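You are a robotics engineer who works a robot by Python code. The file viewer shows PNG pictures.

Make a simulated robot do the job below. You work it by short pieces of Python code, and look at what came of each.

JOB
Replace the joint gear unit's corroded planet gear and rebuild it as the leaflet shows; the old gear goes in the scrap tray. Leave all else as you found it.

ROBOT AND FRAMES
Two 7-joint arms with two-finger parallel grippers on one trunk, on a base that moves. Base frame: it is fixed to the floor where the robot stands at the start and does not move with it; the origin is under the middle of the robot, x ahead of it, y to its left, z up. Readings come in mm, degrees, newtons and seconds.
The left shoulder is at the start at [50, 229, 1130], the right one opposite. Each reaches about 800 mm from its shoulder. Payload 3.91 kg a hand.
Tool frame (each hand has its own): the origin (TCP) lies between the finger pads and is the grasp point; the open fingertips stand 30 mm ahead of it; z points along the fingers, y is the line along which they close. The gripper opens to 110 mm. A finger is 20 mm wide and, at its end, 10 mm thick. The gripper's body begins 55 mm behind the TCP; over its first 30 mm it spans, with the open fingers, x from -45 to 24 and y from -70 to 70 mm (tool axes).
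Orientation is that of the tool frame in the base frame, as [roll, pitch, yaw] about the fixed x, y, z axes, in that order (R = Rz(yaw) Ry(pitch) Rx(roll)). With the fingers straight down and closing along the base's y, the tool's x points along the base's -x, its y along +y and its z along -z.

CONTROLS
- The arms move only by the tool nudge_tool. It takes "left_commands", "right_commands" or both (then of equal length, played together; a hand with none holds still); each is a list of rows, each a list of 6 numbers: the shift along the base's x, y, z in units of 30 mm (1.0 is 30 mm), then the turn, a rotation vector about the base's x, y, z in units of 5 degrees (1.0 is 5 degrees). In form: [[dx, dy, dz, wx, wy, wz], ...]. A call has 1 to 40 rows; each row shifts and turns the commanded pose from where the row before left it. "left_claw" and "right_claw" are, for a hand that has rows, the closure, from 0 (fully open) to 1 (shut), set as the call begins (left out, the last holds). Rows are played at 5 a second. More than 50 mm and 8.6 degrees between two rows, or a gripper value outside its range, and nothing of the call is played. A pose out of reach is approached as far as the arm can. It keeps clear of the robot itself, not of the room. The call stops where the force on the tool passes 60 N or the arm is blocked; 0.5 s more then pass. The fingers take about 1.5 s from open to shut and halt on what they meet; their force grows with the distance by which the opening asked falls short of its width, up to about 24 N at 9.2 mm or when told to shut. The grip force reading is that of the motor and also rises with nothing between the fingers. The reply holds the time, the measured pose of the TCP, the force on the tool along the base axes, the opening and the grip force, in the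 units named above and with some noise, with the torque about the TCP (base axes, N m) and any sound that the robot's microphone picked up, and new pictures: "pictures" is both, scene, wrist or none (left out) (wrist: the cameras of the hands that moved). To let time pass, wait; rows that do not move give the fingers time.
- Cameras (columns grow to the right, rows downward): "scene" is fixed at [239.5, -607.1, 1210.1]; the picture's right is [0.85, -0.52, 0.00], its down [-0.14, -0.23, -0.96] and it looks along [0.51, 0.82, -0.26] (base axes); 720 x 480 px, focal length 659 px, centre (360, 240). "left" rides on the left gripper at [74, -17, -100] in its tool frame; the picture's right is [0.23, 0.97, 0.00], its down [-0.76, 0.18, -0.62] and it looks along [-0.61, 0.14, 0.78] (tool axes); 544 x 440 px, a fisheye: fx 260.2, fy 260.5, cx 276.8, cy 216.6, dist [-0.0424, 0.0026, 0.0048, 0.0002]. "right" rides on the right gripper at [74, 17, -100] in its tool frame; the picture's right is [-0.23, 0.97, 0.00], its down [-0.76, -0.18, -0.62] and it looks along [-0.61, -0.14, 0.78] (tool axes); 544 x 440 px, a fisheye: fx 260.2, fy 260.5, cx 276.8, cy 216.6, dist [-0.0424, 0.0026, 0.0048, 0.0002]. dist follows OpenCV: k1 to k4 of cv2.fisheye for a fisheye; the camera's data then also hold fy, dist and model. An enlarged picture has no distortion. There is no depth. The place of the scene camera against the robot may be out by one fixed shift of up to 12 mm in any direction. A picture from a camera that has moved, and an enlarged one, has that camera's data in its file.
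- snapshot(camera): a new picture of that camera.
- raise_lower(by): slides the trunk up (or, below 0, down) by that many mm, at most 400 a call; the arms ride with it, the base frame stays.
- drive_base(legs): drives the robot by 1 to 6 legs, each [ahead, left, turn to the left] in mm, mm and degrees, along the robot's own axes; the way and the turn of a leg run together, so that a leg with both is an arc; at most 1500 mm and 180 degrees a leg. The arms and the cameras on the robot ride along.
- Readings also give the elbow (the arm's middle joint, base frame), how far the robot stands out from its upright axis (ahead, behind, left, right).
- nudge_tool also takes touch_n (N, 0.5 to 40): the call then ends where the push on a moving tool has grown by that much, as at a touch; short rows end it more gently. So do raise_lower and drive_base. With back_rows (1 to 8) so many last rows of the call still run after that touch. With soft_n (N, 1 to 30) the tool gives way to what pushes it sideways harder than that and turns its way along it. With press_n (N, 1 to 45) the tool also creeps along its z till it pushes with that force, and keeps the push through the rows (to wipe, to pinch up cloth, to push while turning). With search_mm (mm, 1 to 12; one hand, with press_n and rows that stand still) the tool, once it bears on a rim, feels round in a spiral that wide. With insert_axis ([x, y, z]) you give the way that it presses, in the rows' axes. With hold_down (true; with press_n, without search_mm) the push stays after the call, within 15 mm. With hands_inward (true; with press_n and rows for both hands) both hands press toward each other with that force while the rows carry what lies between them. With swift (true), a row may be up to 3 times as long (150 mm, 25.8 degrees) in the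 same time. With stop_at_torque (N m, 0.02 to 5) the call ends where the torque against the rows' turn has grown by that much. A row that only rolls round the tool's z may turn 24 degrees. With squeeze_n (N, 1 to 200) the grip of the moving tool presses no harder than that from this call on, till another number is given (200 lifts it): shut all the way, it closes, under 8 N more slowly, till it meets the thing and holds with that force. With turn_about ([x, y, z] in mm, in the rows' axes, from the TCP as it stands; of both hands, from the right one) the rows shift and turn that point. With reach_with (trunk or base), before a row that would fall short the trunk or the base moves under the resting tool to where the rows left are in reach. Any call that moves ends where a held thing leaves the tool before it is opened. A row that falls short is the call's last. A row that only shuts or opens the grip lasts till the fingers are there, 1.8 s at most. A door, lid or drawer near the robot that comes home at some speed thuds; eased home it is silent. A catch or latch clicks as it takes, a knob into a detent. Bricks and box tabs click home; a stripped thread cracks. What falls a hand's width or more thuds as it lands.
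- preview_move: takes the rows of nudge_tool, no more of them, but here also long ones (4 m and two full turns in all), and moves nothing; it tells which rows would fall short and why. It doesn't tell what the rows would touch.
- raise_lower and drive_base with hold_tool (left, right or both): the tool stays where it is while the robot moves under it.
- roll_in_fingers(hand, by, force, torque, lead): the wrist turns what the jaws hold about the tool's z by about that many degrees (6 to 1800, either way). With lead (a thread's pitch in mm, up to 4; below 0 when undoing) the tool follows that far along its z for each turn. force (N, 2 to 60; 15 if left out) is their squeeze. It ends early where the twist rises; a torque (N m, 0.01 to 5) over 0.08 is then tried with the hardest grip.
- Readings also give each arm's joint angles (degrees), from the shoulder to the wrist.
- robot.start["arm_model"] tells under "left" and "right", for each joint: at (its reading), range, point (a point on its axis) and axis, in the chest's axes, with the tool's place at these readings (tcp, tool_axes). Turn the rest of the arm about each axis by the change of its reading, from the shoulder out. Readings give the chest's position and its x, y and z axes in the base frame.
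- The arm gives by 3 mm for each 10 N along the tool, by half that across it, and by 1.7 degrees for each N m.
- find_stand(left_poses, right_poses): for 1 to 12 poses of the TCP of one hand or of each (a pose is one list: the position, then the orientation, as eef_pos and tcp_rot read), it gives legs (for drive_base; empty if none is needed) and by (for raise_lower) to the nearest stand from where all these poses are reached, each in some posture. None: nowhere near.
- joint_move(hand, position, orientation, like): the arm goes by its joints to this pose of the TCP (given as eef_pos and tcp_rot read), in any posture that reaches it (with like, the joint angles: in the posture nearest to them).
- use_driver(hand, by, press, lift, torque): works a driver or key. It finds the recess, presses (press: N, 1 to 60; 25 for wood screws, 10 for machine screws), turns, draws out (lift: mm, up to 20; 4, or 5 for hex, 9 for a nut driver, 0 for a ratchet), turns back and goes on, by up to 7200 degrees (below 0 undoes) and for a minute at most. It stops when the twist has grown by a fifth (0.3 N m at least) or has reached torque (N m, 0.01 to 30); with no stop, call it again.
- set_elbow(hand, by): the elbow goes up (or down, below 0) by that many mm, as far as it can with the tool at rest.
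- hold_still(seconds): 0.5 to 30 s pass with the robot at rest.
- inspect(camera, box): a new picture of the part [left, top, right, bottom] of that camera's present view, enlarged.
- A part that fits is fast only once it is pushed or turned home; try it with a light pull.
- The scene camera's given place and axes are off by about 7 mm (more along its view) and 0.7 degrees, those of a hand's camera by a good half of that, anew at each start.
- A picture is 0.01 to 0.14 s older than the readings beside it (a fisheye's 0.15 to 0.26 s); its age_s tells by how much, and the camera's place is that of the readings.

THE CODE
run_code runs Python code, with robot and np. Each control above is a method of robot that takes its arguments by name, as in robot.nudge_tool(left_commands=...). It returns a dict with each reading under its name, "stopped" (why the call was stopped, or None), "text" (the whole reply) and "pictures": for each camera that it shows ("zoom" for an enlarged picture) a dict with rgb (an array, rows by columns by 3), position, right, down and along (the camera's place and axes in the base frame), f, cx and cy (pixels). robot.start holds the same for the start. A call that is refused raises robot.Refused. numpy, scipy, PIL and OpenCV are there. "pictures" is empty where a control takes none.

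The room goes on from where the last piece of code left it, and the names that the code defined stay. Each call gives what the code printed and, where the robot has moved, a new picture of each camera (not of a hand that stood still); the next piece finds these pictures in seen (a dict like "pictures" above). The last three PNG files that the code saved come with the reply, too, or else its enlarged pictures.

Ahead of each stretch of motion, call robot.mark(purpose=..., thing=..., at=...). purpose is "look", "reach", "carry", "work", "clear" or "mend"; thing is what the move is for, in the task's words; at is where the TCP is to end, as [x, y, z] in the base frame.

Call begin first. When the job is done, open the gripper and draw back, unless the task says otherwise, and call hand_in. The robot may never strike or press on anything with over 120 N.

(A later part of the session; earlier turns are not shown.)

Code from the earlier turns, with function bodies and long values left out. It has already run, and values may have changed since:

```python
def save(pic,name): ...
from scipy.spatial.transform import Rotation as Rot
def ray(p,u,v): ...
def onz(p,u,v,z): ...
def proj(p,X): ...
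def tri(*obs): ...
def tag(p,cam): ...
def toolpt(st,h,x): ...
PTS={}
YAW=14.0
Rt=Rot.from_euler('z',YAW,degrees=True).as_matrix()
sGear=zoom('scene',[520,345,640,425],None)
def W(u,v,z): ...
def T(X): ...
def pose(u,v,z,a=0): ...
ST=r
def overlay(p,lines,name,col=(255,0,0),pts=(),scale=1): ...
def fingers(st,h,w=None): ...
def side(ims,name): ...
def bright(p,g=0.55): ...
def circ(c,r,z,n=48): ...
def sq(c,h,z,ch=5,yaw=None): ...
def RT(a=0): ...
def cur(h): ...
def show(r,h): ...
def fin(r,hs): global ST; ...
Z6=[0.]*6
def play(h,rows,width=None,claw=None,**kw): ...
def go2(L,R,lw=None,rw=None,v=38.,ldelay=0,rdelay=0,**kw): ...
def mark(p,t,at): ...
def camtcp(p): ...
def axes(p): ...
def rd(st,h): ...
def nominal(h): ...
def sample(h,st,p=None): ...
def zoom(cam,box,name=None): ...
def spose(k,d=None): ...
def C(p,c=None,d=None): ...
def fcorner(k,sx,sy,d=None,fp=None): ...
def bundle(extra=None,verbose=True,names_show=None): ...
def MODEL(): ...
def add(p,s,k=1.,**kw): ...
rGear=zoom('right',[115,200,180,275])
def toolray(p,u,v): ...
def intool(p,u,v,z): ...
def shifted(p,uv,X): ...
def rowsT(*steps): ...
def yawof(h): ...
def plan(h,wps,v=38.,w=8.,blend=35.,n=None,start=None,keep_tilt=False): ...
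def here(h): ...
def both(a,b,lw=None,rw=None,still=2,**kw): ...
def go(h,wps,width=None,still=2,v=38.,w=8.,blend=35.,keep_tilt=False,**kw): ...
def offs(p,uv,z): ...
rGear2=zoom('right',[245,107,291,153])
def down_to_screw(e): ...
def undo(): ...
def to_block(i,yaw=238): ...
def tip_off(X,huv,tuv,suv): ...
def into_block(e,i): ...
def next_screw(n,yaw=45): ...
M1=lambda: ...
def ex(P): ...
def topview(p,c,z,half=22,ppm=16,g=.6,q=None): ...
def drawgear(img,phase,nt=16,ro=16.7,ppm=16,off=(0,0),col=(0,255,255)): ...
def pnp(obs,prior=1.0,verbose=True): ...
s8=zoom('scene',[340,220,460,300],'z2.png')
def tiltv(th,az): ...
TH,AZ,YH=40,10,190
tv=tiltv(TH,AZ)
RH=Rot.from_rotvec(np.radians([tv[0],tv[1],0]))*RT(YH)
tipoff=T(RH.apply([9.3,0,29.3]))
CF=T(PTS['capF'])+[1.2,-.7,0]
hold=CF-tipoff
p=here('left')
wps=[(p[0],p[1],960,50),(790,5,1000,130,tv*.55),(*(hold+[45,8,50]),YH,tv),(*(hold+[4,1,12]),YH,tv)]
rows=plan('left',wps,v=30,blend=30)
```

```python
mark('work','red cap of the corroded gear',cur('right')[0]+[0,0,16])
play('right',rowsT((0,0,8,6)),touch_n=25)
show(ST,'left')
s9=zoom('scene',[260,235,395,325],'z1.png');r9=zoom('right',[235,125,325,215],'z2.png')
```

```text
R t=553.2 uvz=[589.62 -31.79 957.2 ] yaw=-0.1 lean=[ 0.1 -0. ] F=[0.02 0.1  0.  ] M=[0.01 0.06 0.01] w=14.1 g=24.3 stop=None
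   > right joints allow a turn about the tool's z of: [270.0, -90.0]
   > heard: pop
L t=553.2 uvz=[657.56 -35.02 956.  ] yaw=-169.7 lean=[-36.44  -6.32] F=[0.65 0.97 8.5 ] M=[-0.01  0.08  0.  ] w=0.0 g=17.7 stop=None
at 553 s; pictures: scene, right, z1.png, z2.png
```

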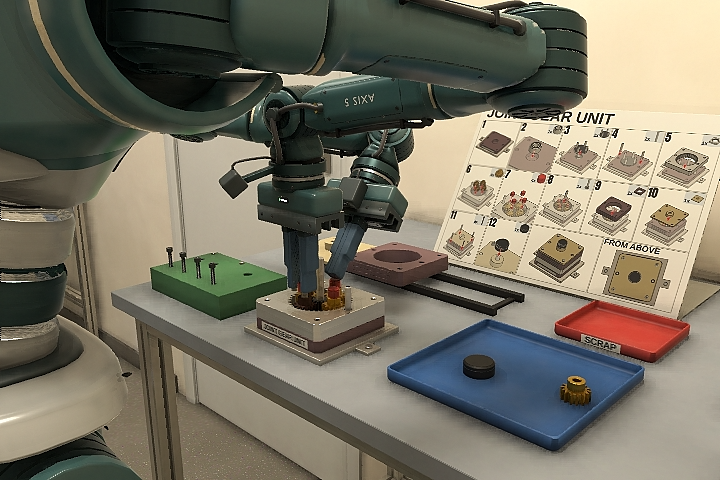

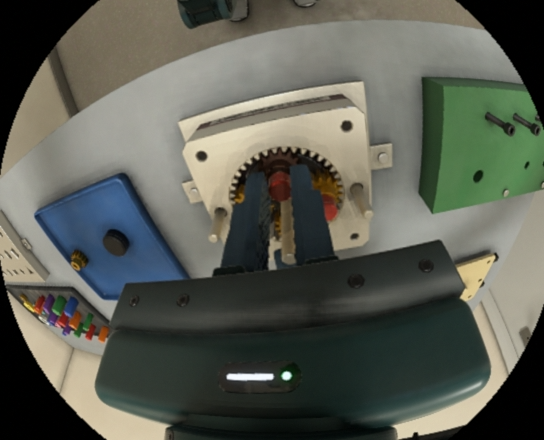

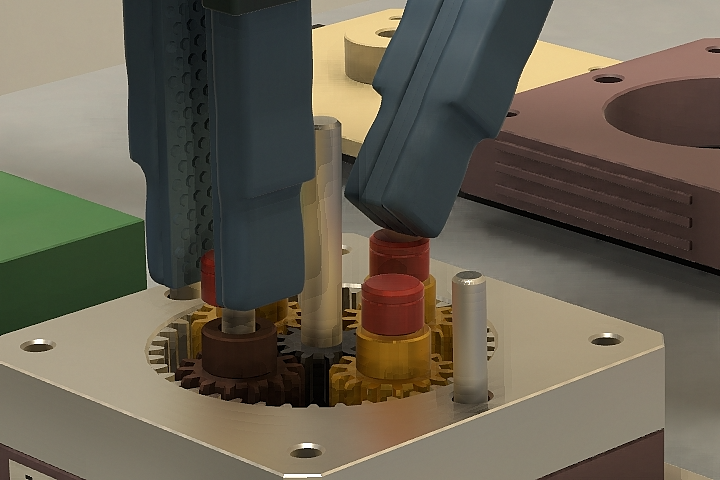

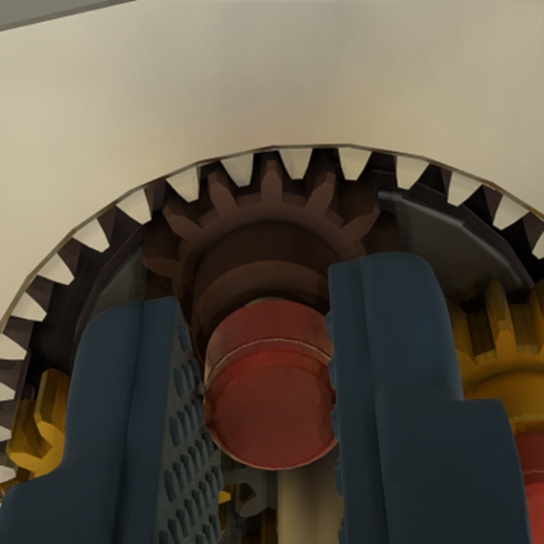

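```python
CP=(625,-312)
p=here('right')
mark('carry','red cap of the corroded gear',W(*CP,897.7))
go('right',[(p[0],p[1],990),(595,-190,990,0),(*CP,960,0),(*CP,906,0)],v=34,blend=25)
play('right',rowsT((0,0,-13,7)),touch_n=2.5)
show(ST,'left')
s9=zoom('scene',[455,345,575,425],'z1.png');s10=zoom('scene',[260,245,380,325],'z2.png');l9=zoom('left',[215,100,345,230],'z3.png')
```

```text
R t=556.3 uvz=[ 623.83 -312.09  910.  ] yaw=-0.1 lean=[ 0.1 -0. ] F=[-0.53  0.34  0.  ] M=[-0.01 -0.02 -0.02] w=14.1 g=24.5 stop=None
   > left_mean force: [0.64, 0.55, 8.38]
   > right_mean force: [0.49, 0.26, -0.14]
   > right joints allow a turn about the tool's z of: [300.0, -40.0]
R t=558.2 uvz=[ 624.17 -314.03  897.2 ] yaw=-0.1 lean=[ 0.1 -0. ] F=[ 1.19  0.63 -0.2 ] M=[-0.01  0.01  0.01] w=14.1 g=24.1 stop=stopped in row 7 (right hand): the force on the tool changed by as much as was asked; the commanded pose now lies on the row's line, as far along as the tool got
   > right joints allow a turn about the tool's z of: [300.0, -50.0]
   > stopped in row 7 (right hand): the force on the tool changed by as much as was asked; the commanded pose now lies on the row's line, as far along as the tool got
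L t=558.2 uvz=[657.66 -35.04 956.  ] yaw=-169.7 lean=[-36.44  -6.32] F=[ 0.27 -0.17  7.8 ] M=[-0.03  0.09 -0.01] w=0.0 g=17.8 stop=stopped in row 7 (right hand): the force on the tool changed by as much as was asked; the commanded pose now lies on the row's line, as far along as the tool got
at 558 s; pictures: scene, right, z1.png, z2.png, z3.png
```

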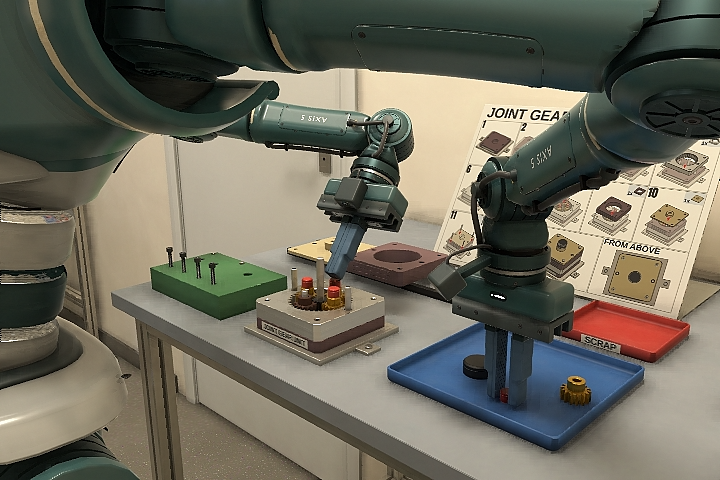

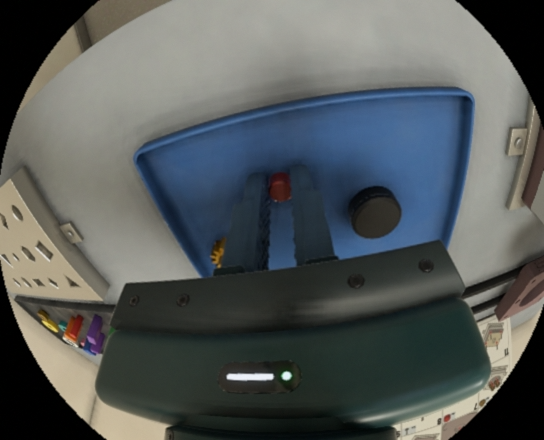

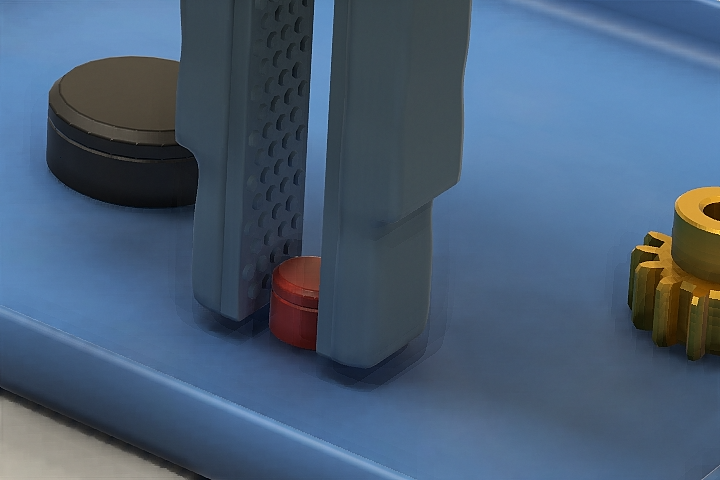

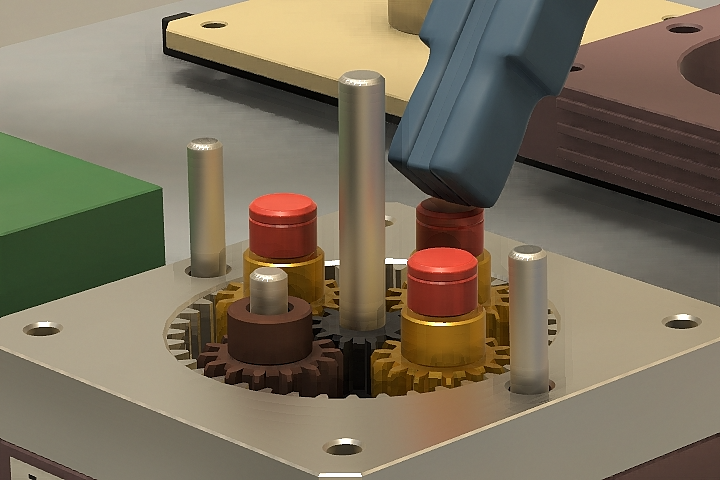

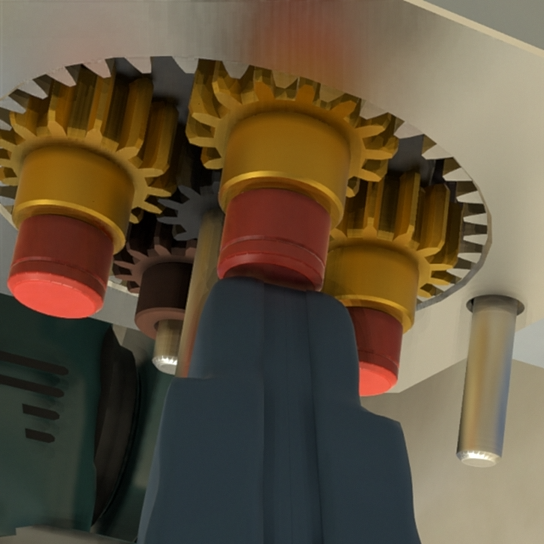

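```python
CAP_PLACE=here('right');p=CAP_PLACE
mark('clear','red cap',W(p[0],p[1],950))
play('right',[Z6],width=28)
mark('reach','corroded planet gear',W(592.3,-32,938.5))
go('right',[(p[0],p[1],965),(594,-190,992,0),(591.5,-32,992,0),(591.5,-32,962,0)],v=34,blend=25,still=3)
r9=zoom('right',[235,115,325,205],'z1.png');r10=zoom('right',[180,75,400,265]);s9=zoom('scene',[260,245,380,325],'z3.png')
overlay(r10,[],'z2.png',scale=1.5,pts=[PTS[n] for n in ('rNL','rNR','rFL','bL','bR','dL')])
```

```text
R t=558.7 uvz=[ 624.29 -312.72  897.  ] yaw=-0.1 lean=[ 0.1 -0. ] F=[ 0.31  1.26 -0.9 ] M=[-0.03 -0.02  0.  ] w=28.3 g=0.0 stop=None
   > left_mean force: [0.74, 0.21, 8.6]
   > right_mean force: [-0.01, 0.21, 0.19]
   > right joints allow a turn about the tool's z of: [300.0, -50.0]
R t=562.0 uvz=[594.33 -33.58 962.9 ] yaw=-0.1 lean=[ 0.1 -0. ] F=[-0.02 -0.92 -0.3 ] M=[ 0.    0.   -0.02] w=28.3 g=0.0 stop=None
   > left_mean force: [0.76, -0.15, 8.65]
   > right_mean force: [0.11, 0.05, -0.26]
   > right joints allow a turn about the tool's z of: [260.0, -90.0]
at 562 s; pictures: scene, right, z1.png, z3.png, z2.png
```

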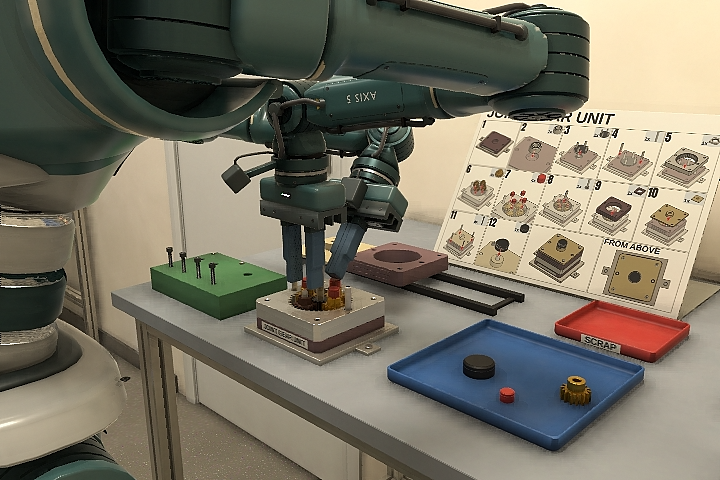

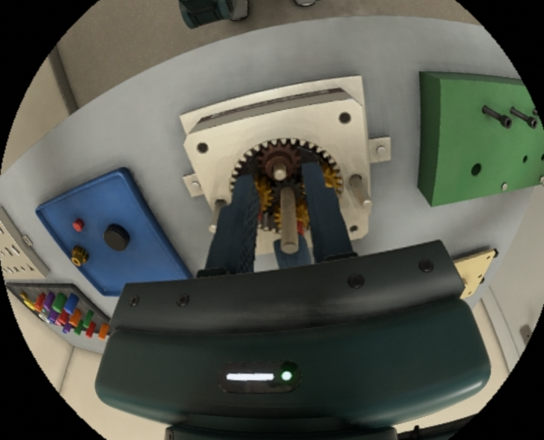

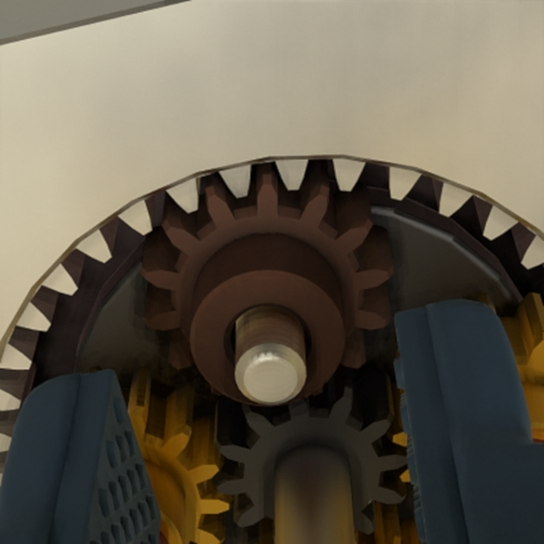

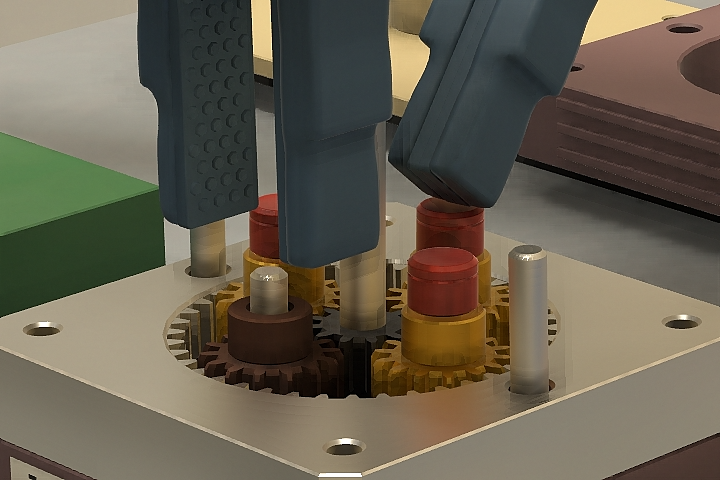

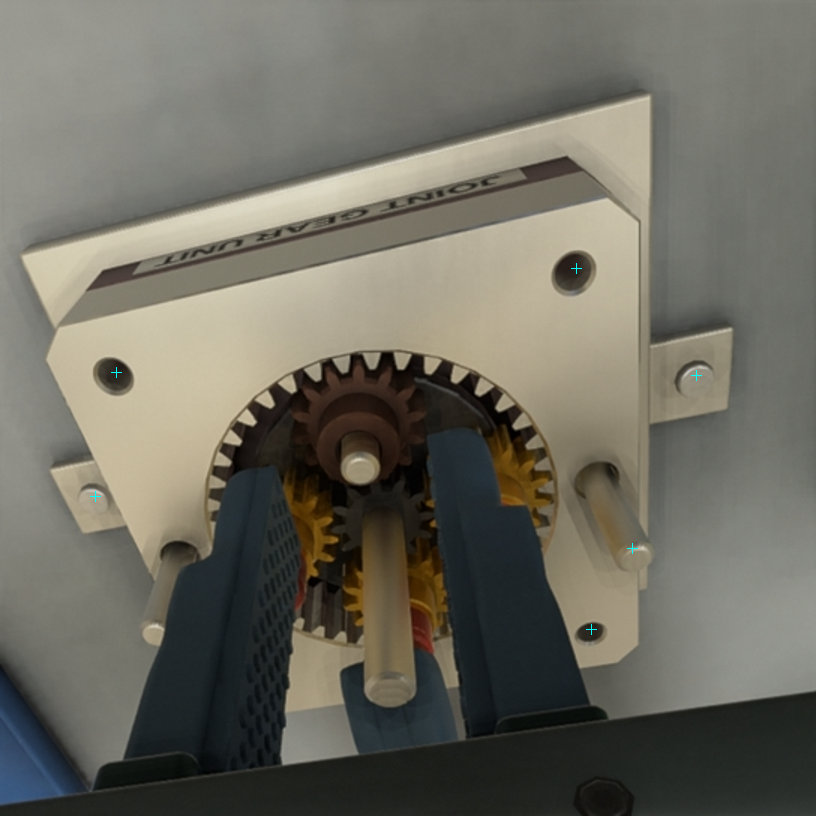

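```python
def ringpnp(p,k=1.5,**kw): return pnp([(p,n,uv[0]/k,uv[1]/k) for n,uv in kw.items()])
me=ringpnp(r10,rNL=(574,273),rNR=(113.5,376),rFL=(591,633),bL=(695,380),bR=(93,498))
pin,res=tri((C(r9),271,376),(C(s9),269,273));print('pin',T(pin),res)
hub=T(onz(C(r9),268,338,916.8));print('hub',hub)
d=np.array([hub[0],hub[1],938.8])-me;print(d)
play('right',rowsT((d[0],d[1],-12,3),(0,0,d[2]+12,4)),touch_n=3)
r9=zoom('right',[235,125,325,215],'z1.png');s9=zoom('scene',[260,245,380,325],'z2.png')
```

```text
pose [593.42 -32.71 962.18] delta [-0.37  0.63 -0.73] [-0.02 -0.01  0.04] res mm [ 0.14 -0.06  0.03 -0.12 -0.37  0.03  0.07 -0.27  0.16  0.37]
pin [593.14 -32.67 924.12] [0.1, 0.1]
hub [592.41 -32.87 916.8 ]
[ -1.02  -0.16 -23.38]
R t=563.8 uvz=[592.   -31.35 940.1 ] yaw=-0.1 lean=[ 0.1 -0. ] F=[ 0.05 -0.22  0.2 ] M=[ 0.01 -0.02 -0.01] w=28.3 g=0.0 stop=None
   > right joints allow a turn about the tool's z of: [270.0, -90.0]
at 564 s; pictures: scene, right, z1.png, z2.png
```

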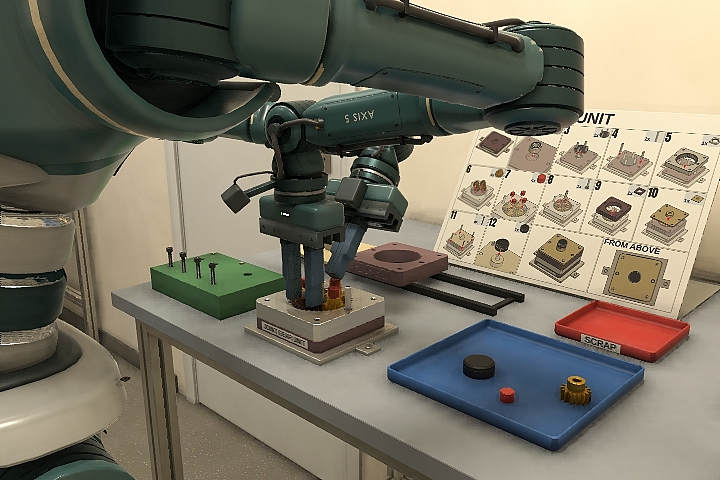

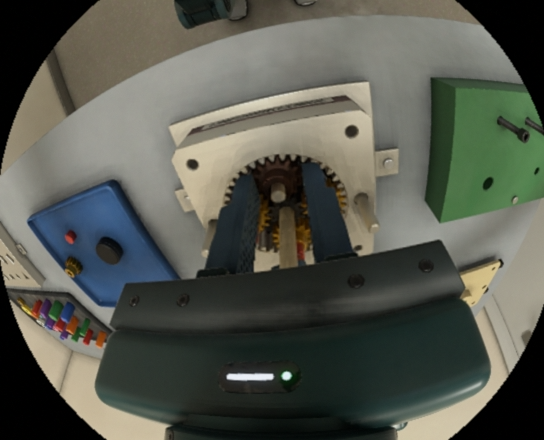

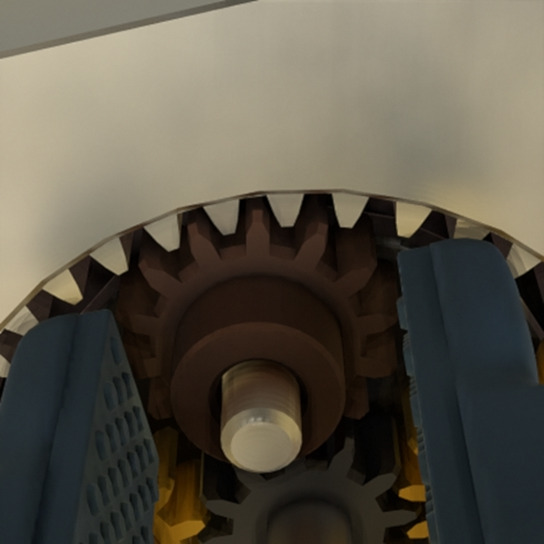

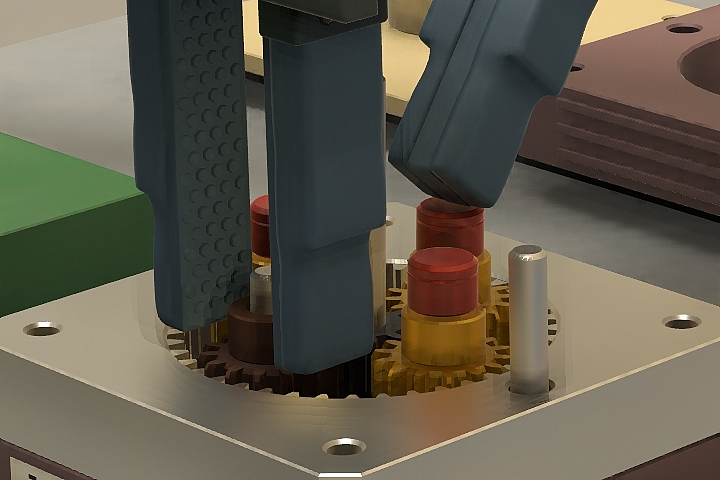

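```python
play('right',rowsT((0,-1.0,-.8,1))+[Z6]*3,claw=1)
OLD_GRIP=dict(read=here('right'),pic=zoom('right',[235,125,325,215]),wide=zoom('right',[165,80,400,270]),spic=zoom('scene',[260,245,380,325]))
mark('work','corroded planet gear',cur('right')[0]+[0,0,42])
play('right',rowsT((0,0,14,7),(0,0,28,7)),touch_n=12)
show(ST,'left')
r9=zoom('right',[235,115,325,205],'z1.png');s9=zoom('scene',[260,240,380,320],'z2.png');save(OLD_GRIP['pic'],'z3.png')
```

```text
R t=564.7 uvz=[591.86 -33.58 938.2 ] yaw=-0.2 lean=[ 0.2 -0. ] F=[1.16 0.95 1.2 ] M=[-0.   -0.05  0.02] w=17.2 g=23.8 stop=None
   > left_mean force: [0.48, -0.17, 8.83]
   > right_mean force: [0.16, 0.05, 0.73]
   > right joints allow a turn about the tool's z of: [270.0, -90.0]
R t=567.9 uvz=[589.89 -32.78 980.2 ] yaw=-0.1 lean=[ 0.2 -0. ] F=[-0.12 -0.07  0.2 ] M=[ 0.03 -0.02  0.  ] w=17.2 g=24.3 stop=None
   > right joints allow a turn about the tool's z of: [260.0, -90.0]
L t=567.9 uvz=[657.9 -34.9 955.9] yaw=-169.7 lean=[-36.42  -6.42] F=[1.5  0.24 8.4 ] M=[-0.03  0.03  0.  ] w=0.0 g=17.8 stop=None
at 568 s; pictures: scene, right, z1.png, z2.png, z3.png
```

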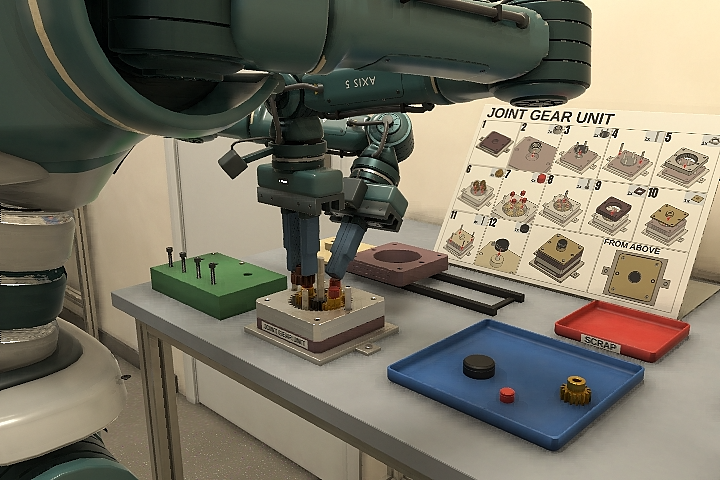

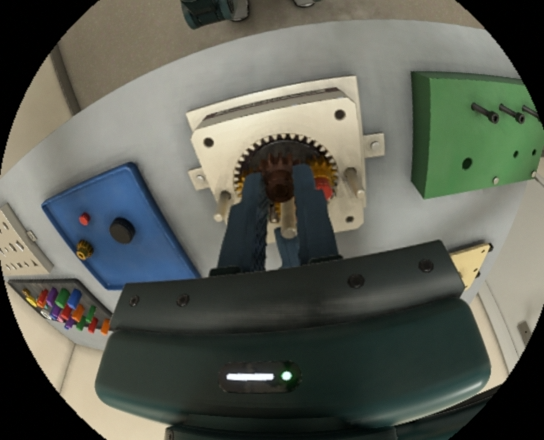

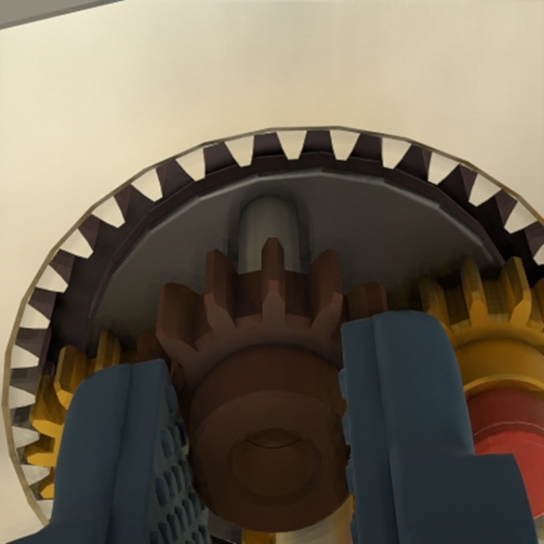

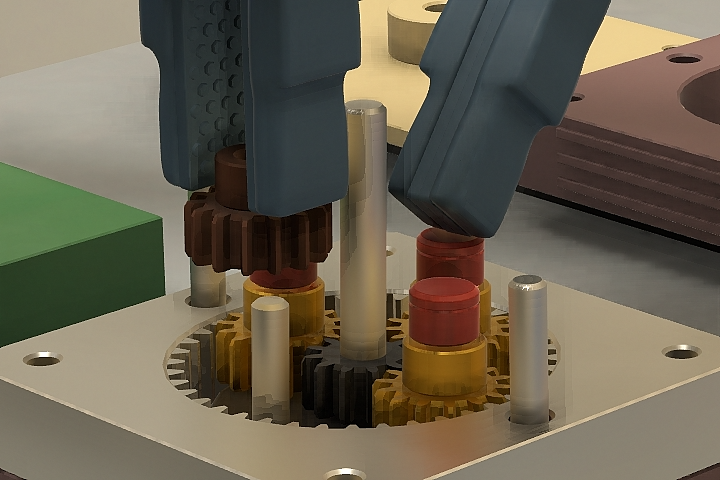

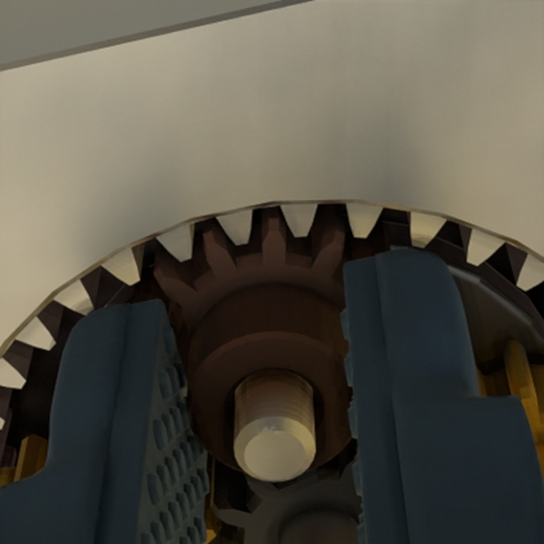

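```python
OLD_UP=dict(pic=r9,spic=s9,read=here('right'))
p=here('right');q=here('left');SCR=(868,-322)
a=plan('left',[(q[0]+10,q[1]+2,q[2]+28,190,tv),(790,20,995,212,tv*.3),(857.5,45.6,975,225),(857.5,45.6,945,225)],v=30,blend=25)
b=plan('right',[(p[0],p[1]-25,995),(600,-200,1000,0),(*SCR,975,0),(*SCR,918,0)],v=36,blend=45)
mark('carry','corroded planet gear',W(*SCR,908))
both(a,b,lw=49)
play('right',rowsT((0,0,-14,7)),touch_n=2.5)
s9=zoom('scene',[560,280,695,370],'z1.png');sPin=zoom('scene',[260,245,380,325],'z2.png')
```

```text
L t=571.8 uvz=[856.44  47.52 941.5 ] yaw=-134.9 lean=[0.07 0.07] F=[ 0.36  0.63 -0.2 ] M=[ 0.01 -0.01  0.01] w=49.3 g=0.1 stop=None
R t=571.8 uvz=[ 870.45 -321.22  916.8 ] yaw=0.4 lean=[-0.2 -0.2] F=[-0.58  0.56 -1.2 ] M=[-0.    0.02 -0.05] w=17.2 g=23.8 stop=None
   > left_mean force: [0.34, 0.26, -0.12]
   > right_mean force: [-0.27, -0.06, -1.07]
   > left joints allow a turn about the tool's z of: [260.0, -80.0]
   > right joints allow a turn about the tool's z of: [330.0, -10.0]
R t=573.5 uvz=[ 870.16 -322.39  908.8 ] yaw=0.4 lean=[-0.2 -0.2] F=[-0.07  0.12 -0.5 ] M=[-0.02  0.03  0.  ] w=17.2 g=24.3 stop=stopped in row 6 (right hand): the force on the tool changed by as much as was asked; the commanded pose now lies on the row's line, as far along as the tool got
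   > right joints allow a turn about the tool's z of: [330.0, -10.0]
   > stopped in row 6 (right hand): the force on the tool changed by as much as was asked; the commanded pose now lies on the row's line, as far along as the tool got
at 574 s; pictures: scene, right, left, z1.png, z2.png
```

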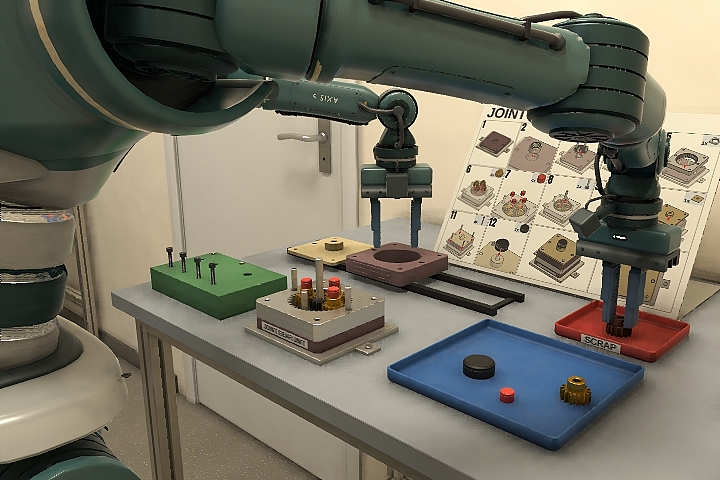

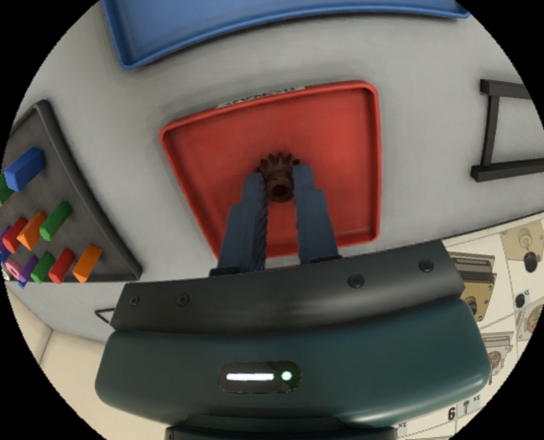

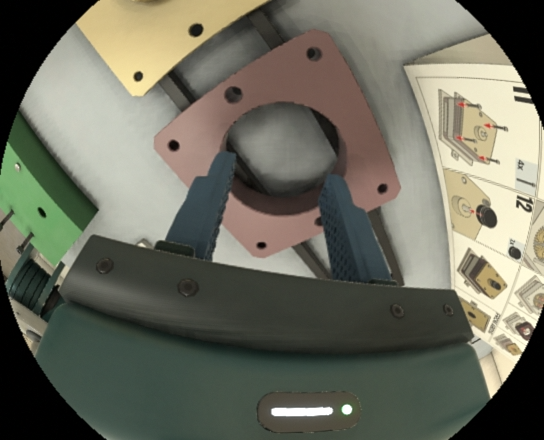

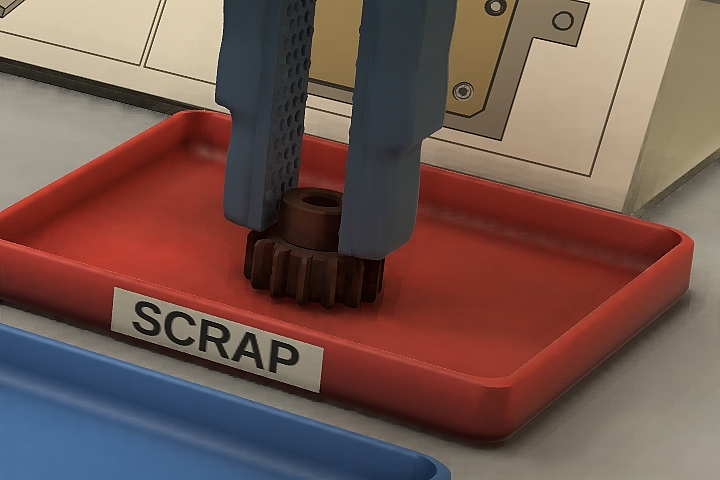

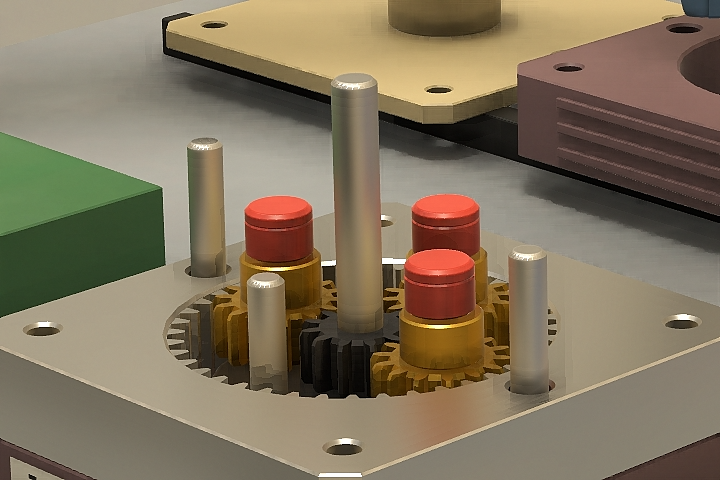

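```python
g,res=tri((C(sGear),339,209),(C(rGear),249,345));G=T(g);print(G,res)
a=drawgear(topview(rGear2,G,G[2]-10,half=20,g=.8),0,nt=14,ro=15)
b=drawgear(topview(rGear,G,G[2]-10,half=20,g=.8),0,nt=14,ro=15)
side([a,b],'z1.png')
# the old gear as it lay in the hand, same view
P,R=spose(OLD_UP['pic']['smp']);c=T(P);print(c)
a=drawgear(topview(OLD_UP['pic'],c,c[2]-31.5,half=20,g=.5),12.86,nt=14,ro=15)
P,R=spose(OLD_GRIP['pic']['smp']);c=T(P);print(c)
b=drawgear(topview(OLD_GRIP['pic'],c,c[2]-31.5,half=20,g=.5),12.86,nt=14,ro=15)
side([a,b],'z2.png')
```

```text
[ 676.03 -361.86  885.73] [0.27, 0.27]
[590.27 -32.68 980.29]
[591.48 -33.49 938.39]
at 574 s; pictures: z1.png, z2.png
```

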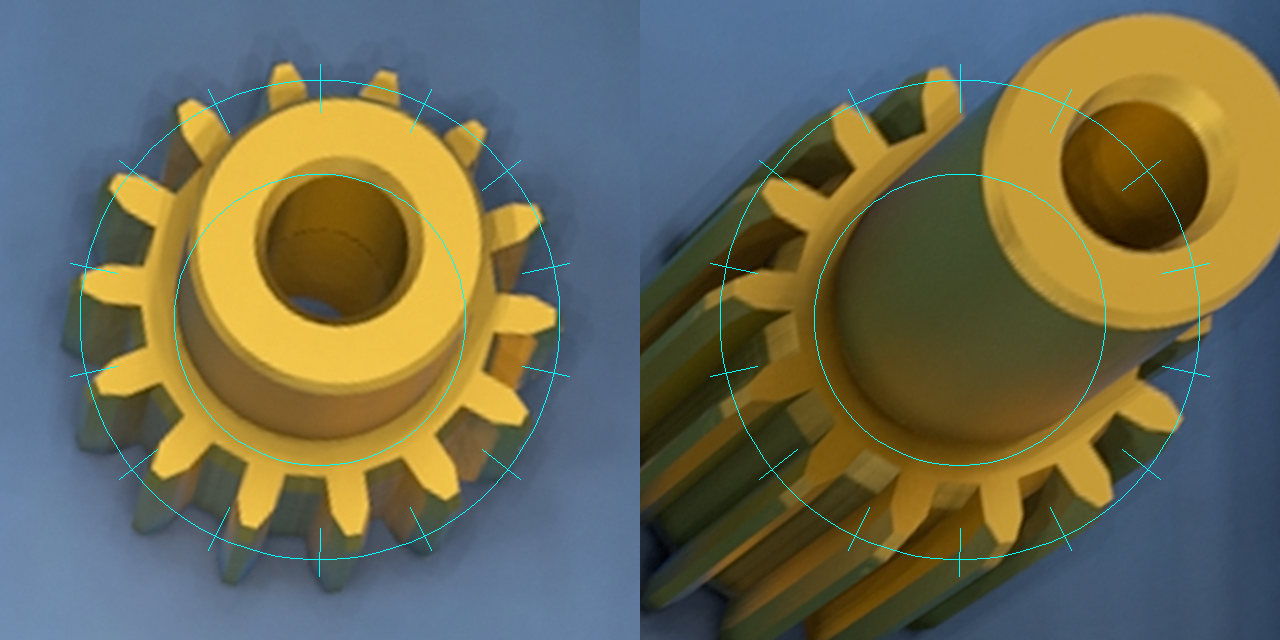

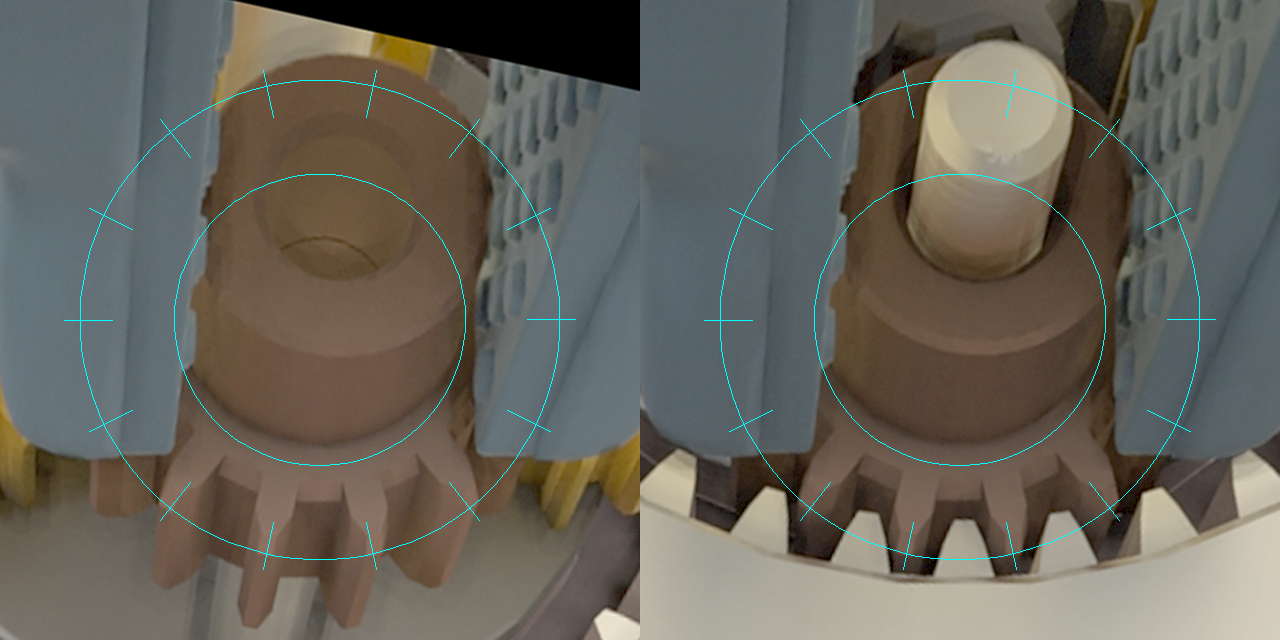

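```python
p=here('right')
mark('clear','corroded planet gear',W(p[0],p[1],955))
play('right',[Z6],width=29)
mark('reach','new planet gear',W(676.8,-361.9,908))
go('right',[(p[0],p[1],965),(676.8,-361.9,965,-4.4),(676.8,-361.9,932,-4.4)],v=32,blend=25,still=3)
r9=zoom('right',[240,115,320,195],'z1.png');s9=zoom('scene',[520,335,640,415],'z2.png')
```

```text
R t=574.1 uvz=[ 870.06 -322.36  908.8 ] yaw=0.4 lean=[-0.2 -0.2] F=[-0.58 -0.68 -0.1 ] M=[-0.02 -0.01  0.04] w=29.0 g=0.1 stop=None
   > left_mean force: [-0.03, -0.27, -0.32]
   > right_mean force: [0.25, 0.22, 0.46]
   > right joints allow a turn about the tool's z of: [330.0, -10.0]
R t=577.0 uvz=[ 677.19 -360.95  932.7 ] yaw=-4.5 lean=[-0.21 -0.08] F=[ 0.1  -0.44  0.6 ] M=[-0.02 -0.01  0.01] w=29.0 g=0.2 stop=None
   > left_mean force: [-0.09, -0.06, 0.38]
   > right_mean force: [-0.16, -0.23, 0.04]
   > right joints allow a turn about the tool's z of: [310.0, -30.0]
at 577 s; pictures: scene, right, z1.png, z2.png
```

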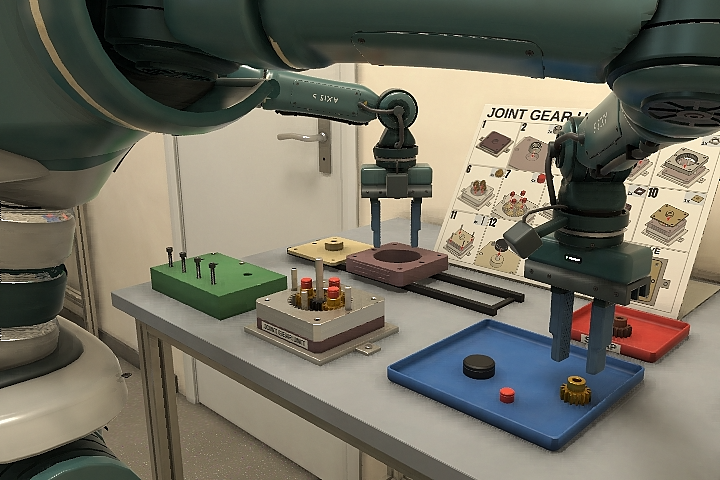

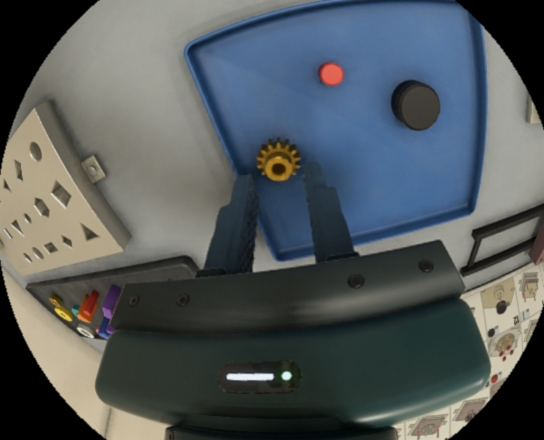

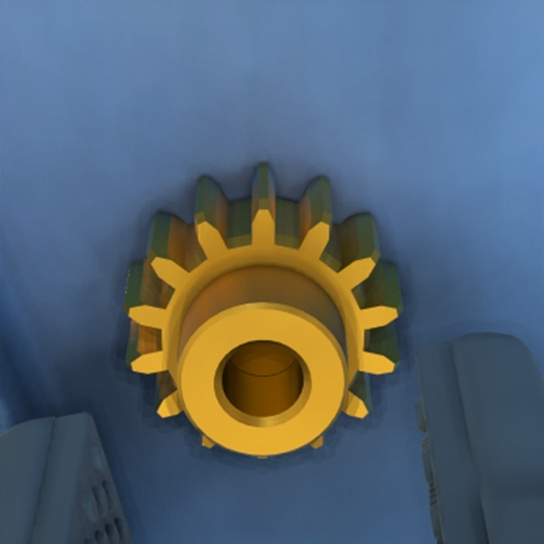

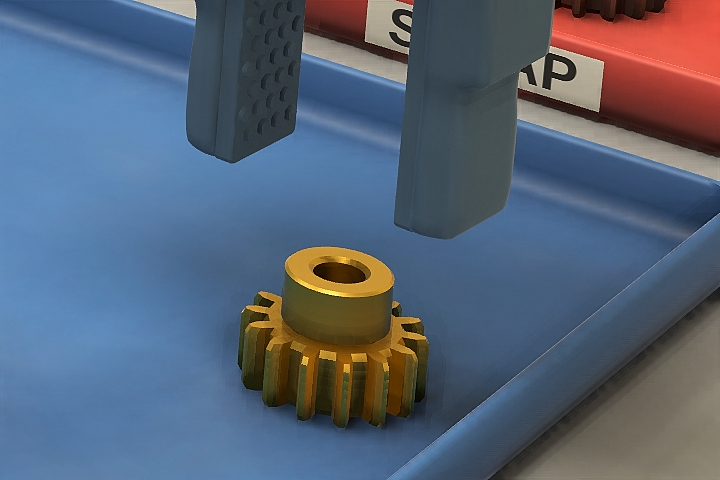

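```python
g,res=tri((C(r9),263,381),(C(s9),339,271));G=T(g);me=T(spose(r9['smp'])[0]);print(G,res,me)
print('rim',[T(onz(C(s9),555,345,z)) for z in (872,876,880)])
d=np.array([G[0],G[1],G[2]+22.2])-me;print(d)
play('right',rowsT((d[0],d[1],-12,3),(0,0,d[2]+12,4)),width=25,touch_n=3)
r9=zoom('right',[235,125,325,215],'z1.png');s9=zoom('scene',[520,345,640,425],'z2.png')
```

```text
[ 677.21 -361.84  884.89] [0.66, 0.66] [ 676.96 -361.13  933.6 ]
rim [array([ 700.4, -390. ,  872. ]), array([ 693.02, -392.99,  876.  ]), array([ 685.64, -395.98,  880.  ])]
[  0.25  -0.71 -26.51]
R t=578.8 uvz=[ 676.52 -363.67  907.  ] yaw=-4.5 lean=[-0.31 -0.08] F=[ 0.24  0.15 -0.8 ] M=[-0.   -0.02 -0.01] w=25.0 g=0.1 stop=None
   > right joints allow a turn about the tool's z of: [310.0, -30.0]
at 579 s; pictures: scene, right, z1.png, z2.png
```

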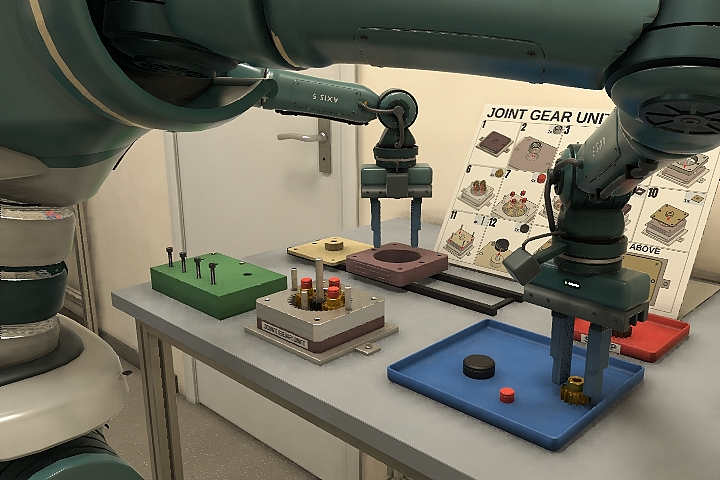

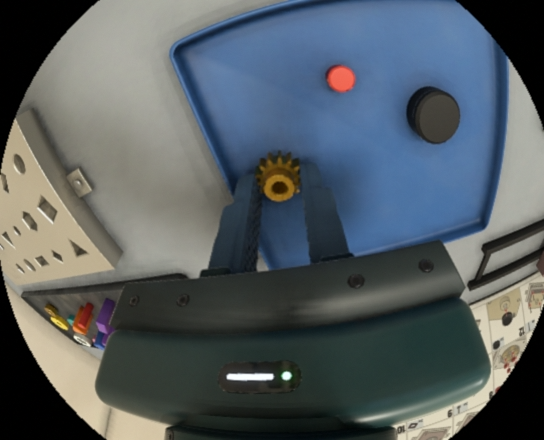

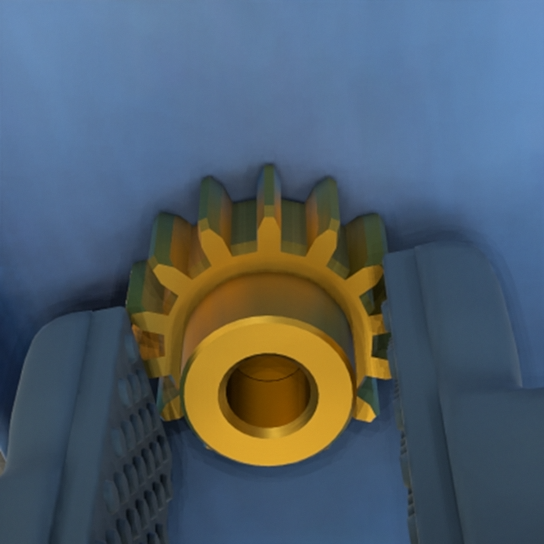

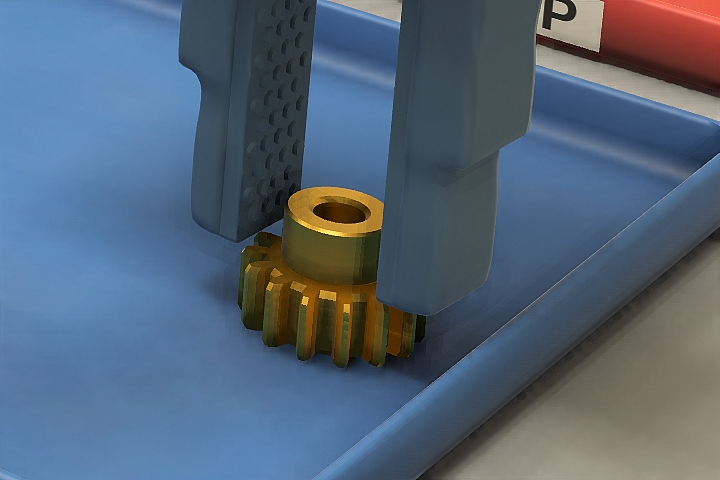

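```python
play('right',[Z6],claw=1)
p=here('right')
mark('carry','new planet gear',W(592,-32.8,938))
go('right',[(p[0],p[1],965),(594,-190,1002,0),(591.3,-32.8,1002,0),(591.3,-32.8,973,0)],v=32,blend=25,still=3)
r9=zoom('right',[235,115,325,205]);r10=zoom('right',[180,70,400,260]);s9=zoom('scene',[260,245,380,325],'z3.png')
save(bright(r9,.7),'z1.png')
overlay(r10,[],'z2.png',scale=1.5,pts=[PTS[n] for n in ('rNL','rNR','rFL','bL','bR')])
```

```text
R t=579.6 uvz=[ 676.25 -363.91  907.  ] yaw=-4.4 lean=[0.12 0.29] F=[ 0.87 -0.22  1.  ] M=[-0.04 -0.01  0.01] w=15.9 g=24.2 stop=None
   > left_mean force: [0.1, -0.06, 0.05]
   > right_mean force: [-0.1, -0.14, 0.14]
   > right joints allow a turn about the tool's z of: [310.0, -30.0]
R t=583.5 uvz=[592.37 -33.19 972.5 ] yaw=-0.1 lean=[-0.2  0.1] F=[-0.58 -0.27 -1.1 ] M=[ 0.01 -0.    0.02] w=15.9 g=24.1 stop=None
   > left_mean force: [0.38, 0.24, -0.1]
   > right_mean force: [0.26, 0.09, -0.74]
   > right joints allow a turn about the tool's z of: [260.0, -90.0]
at 584 s; pictures: scene, right, z3.png, z1.png, z2.png
```

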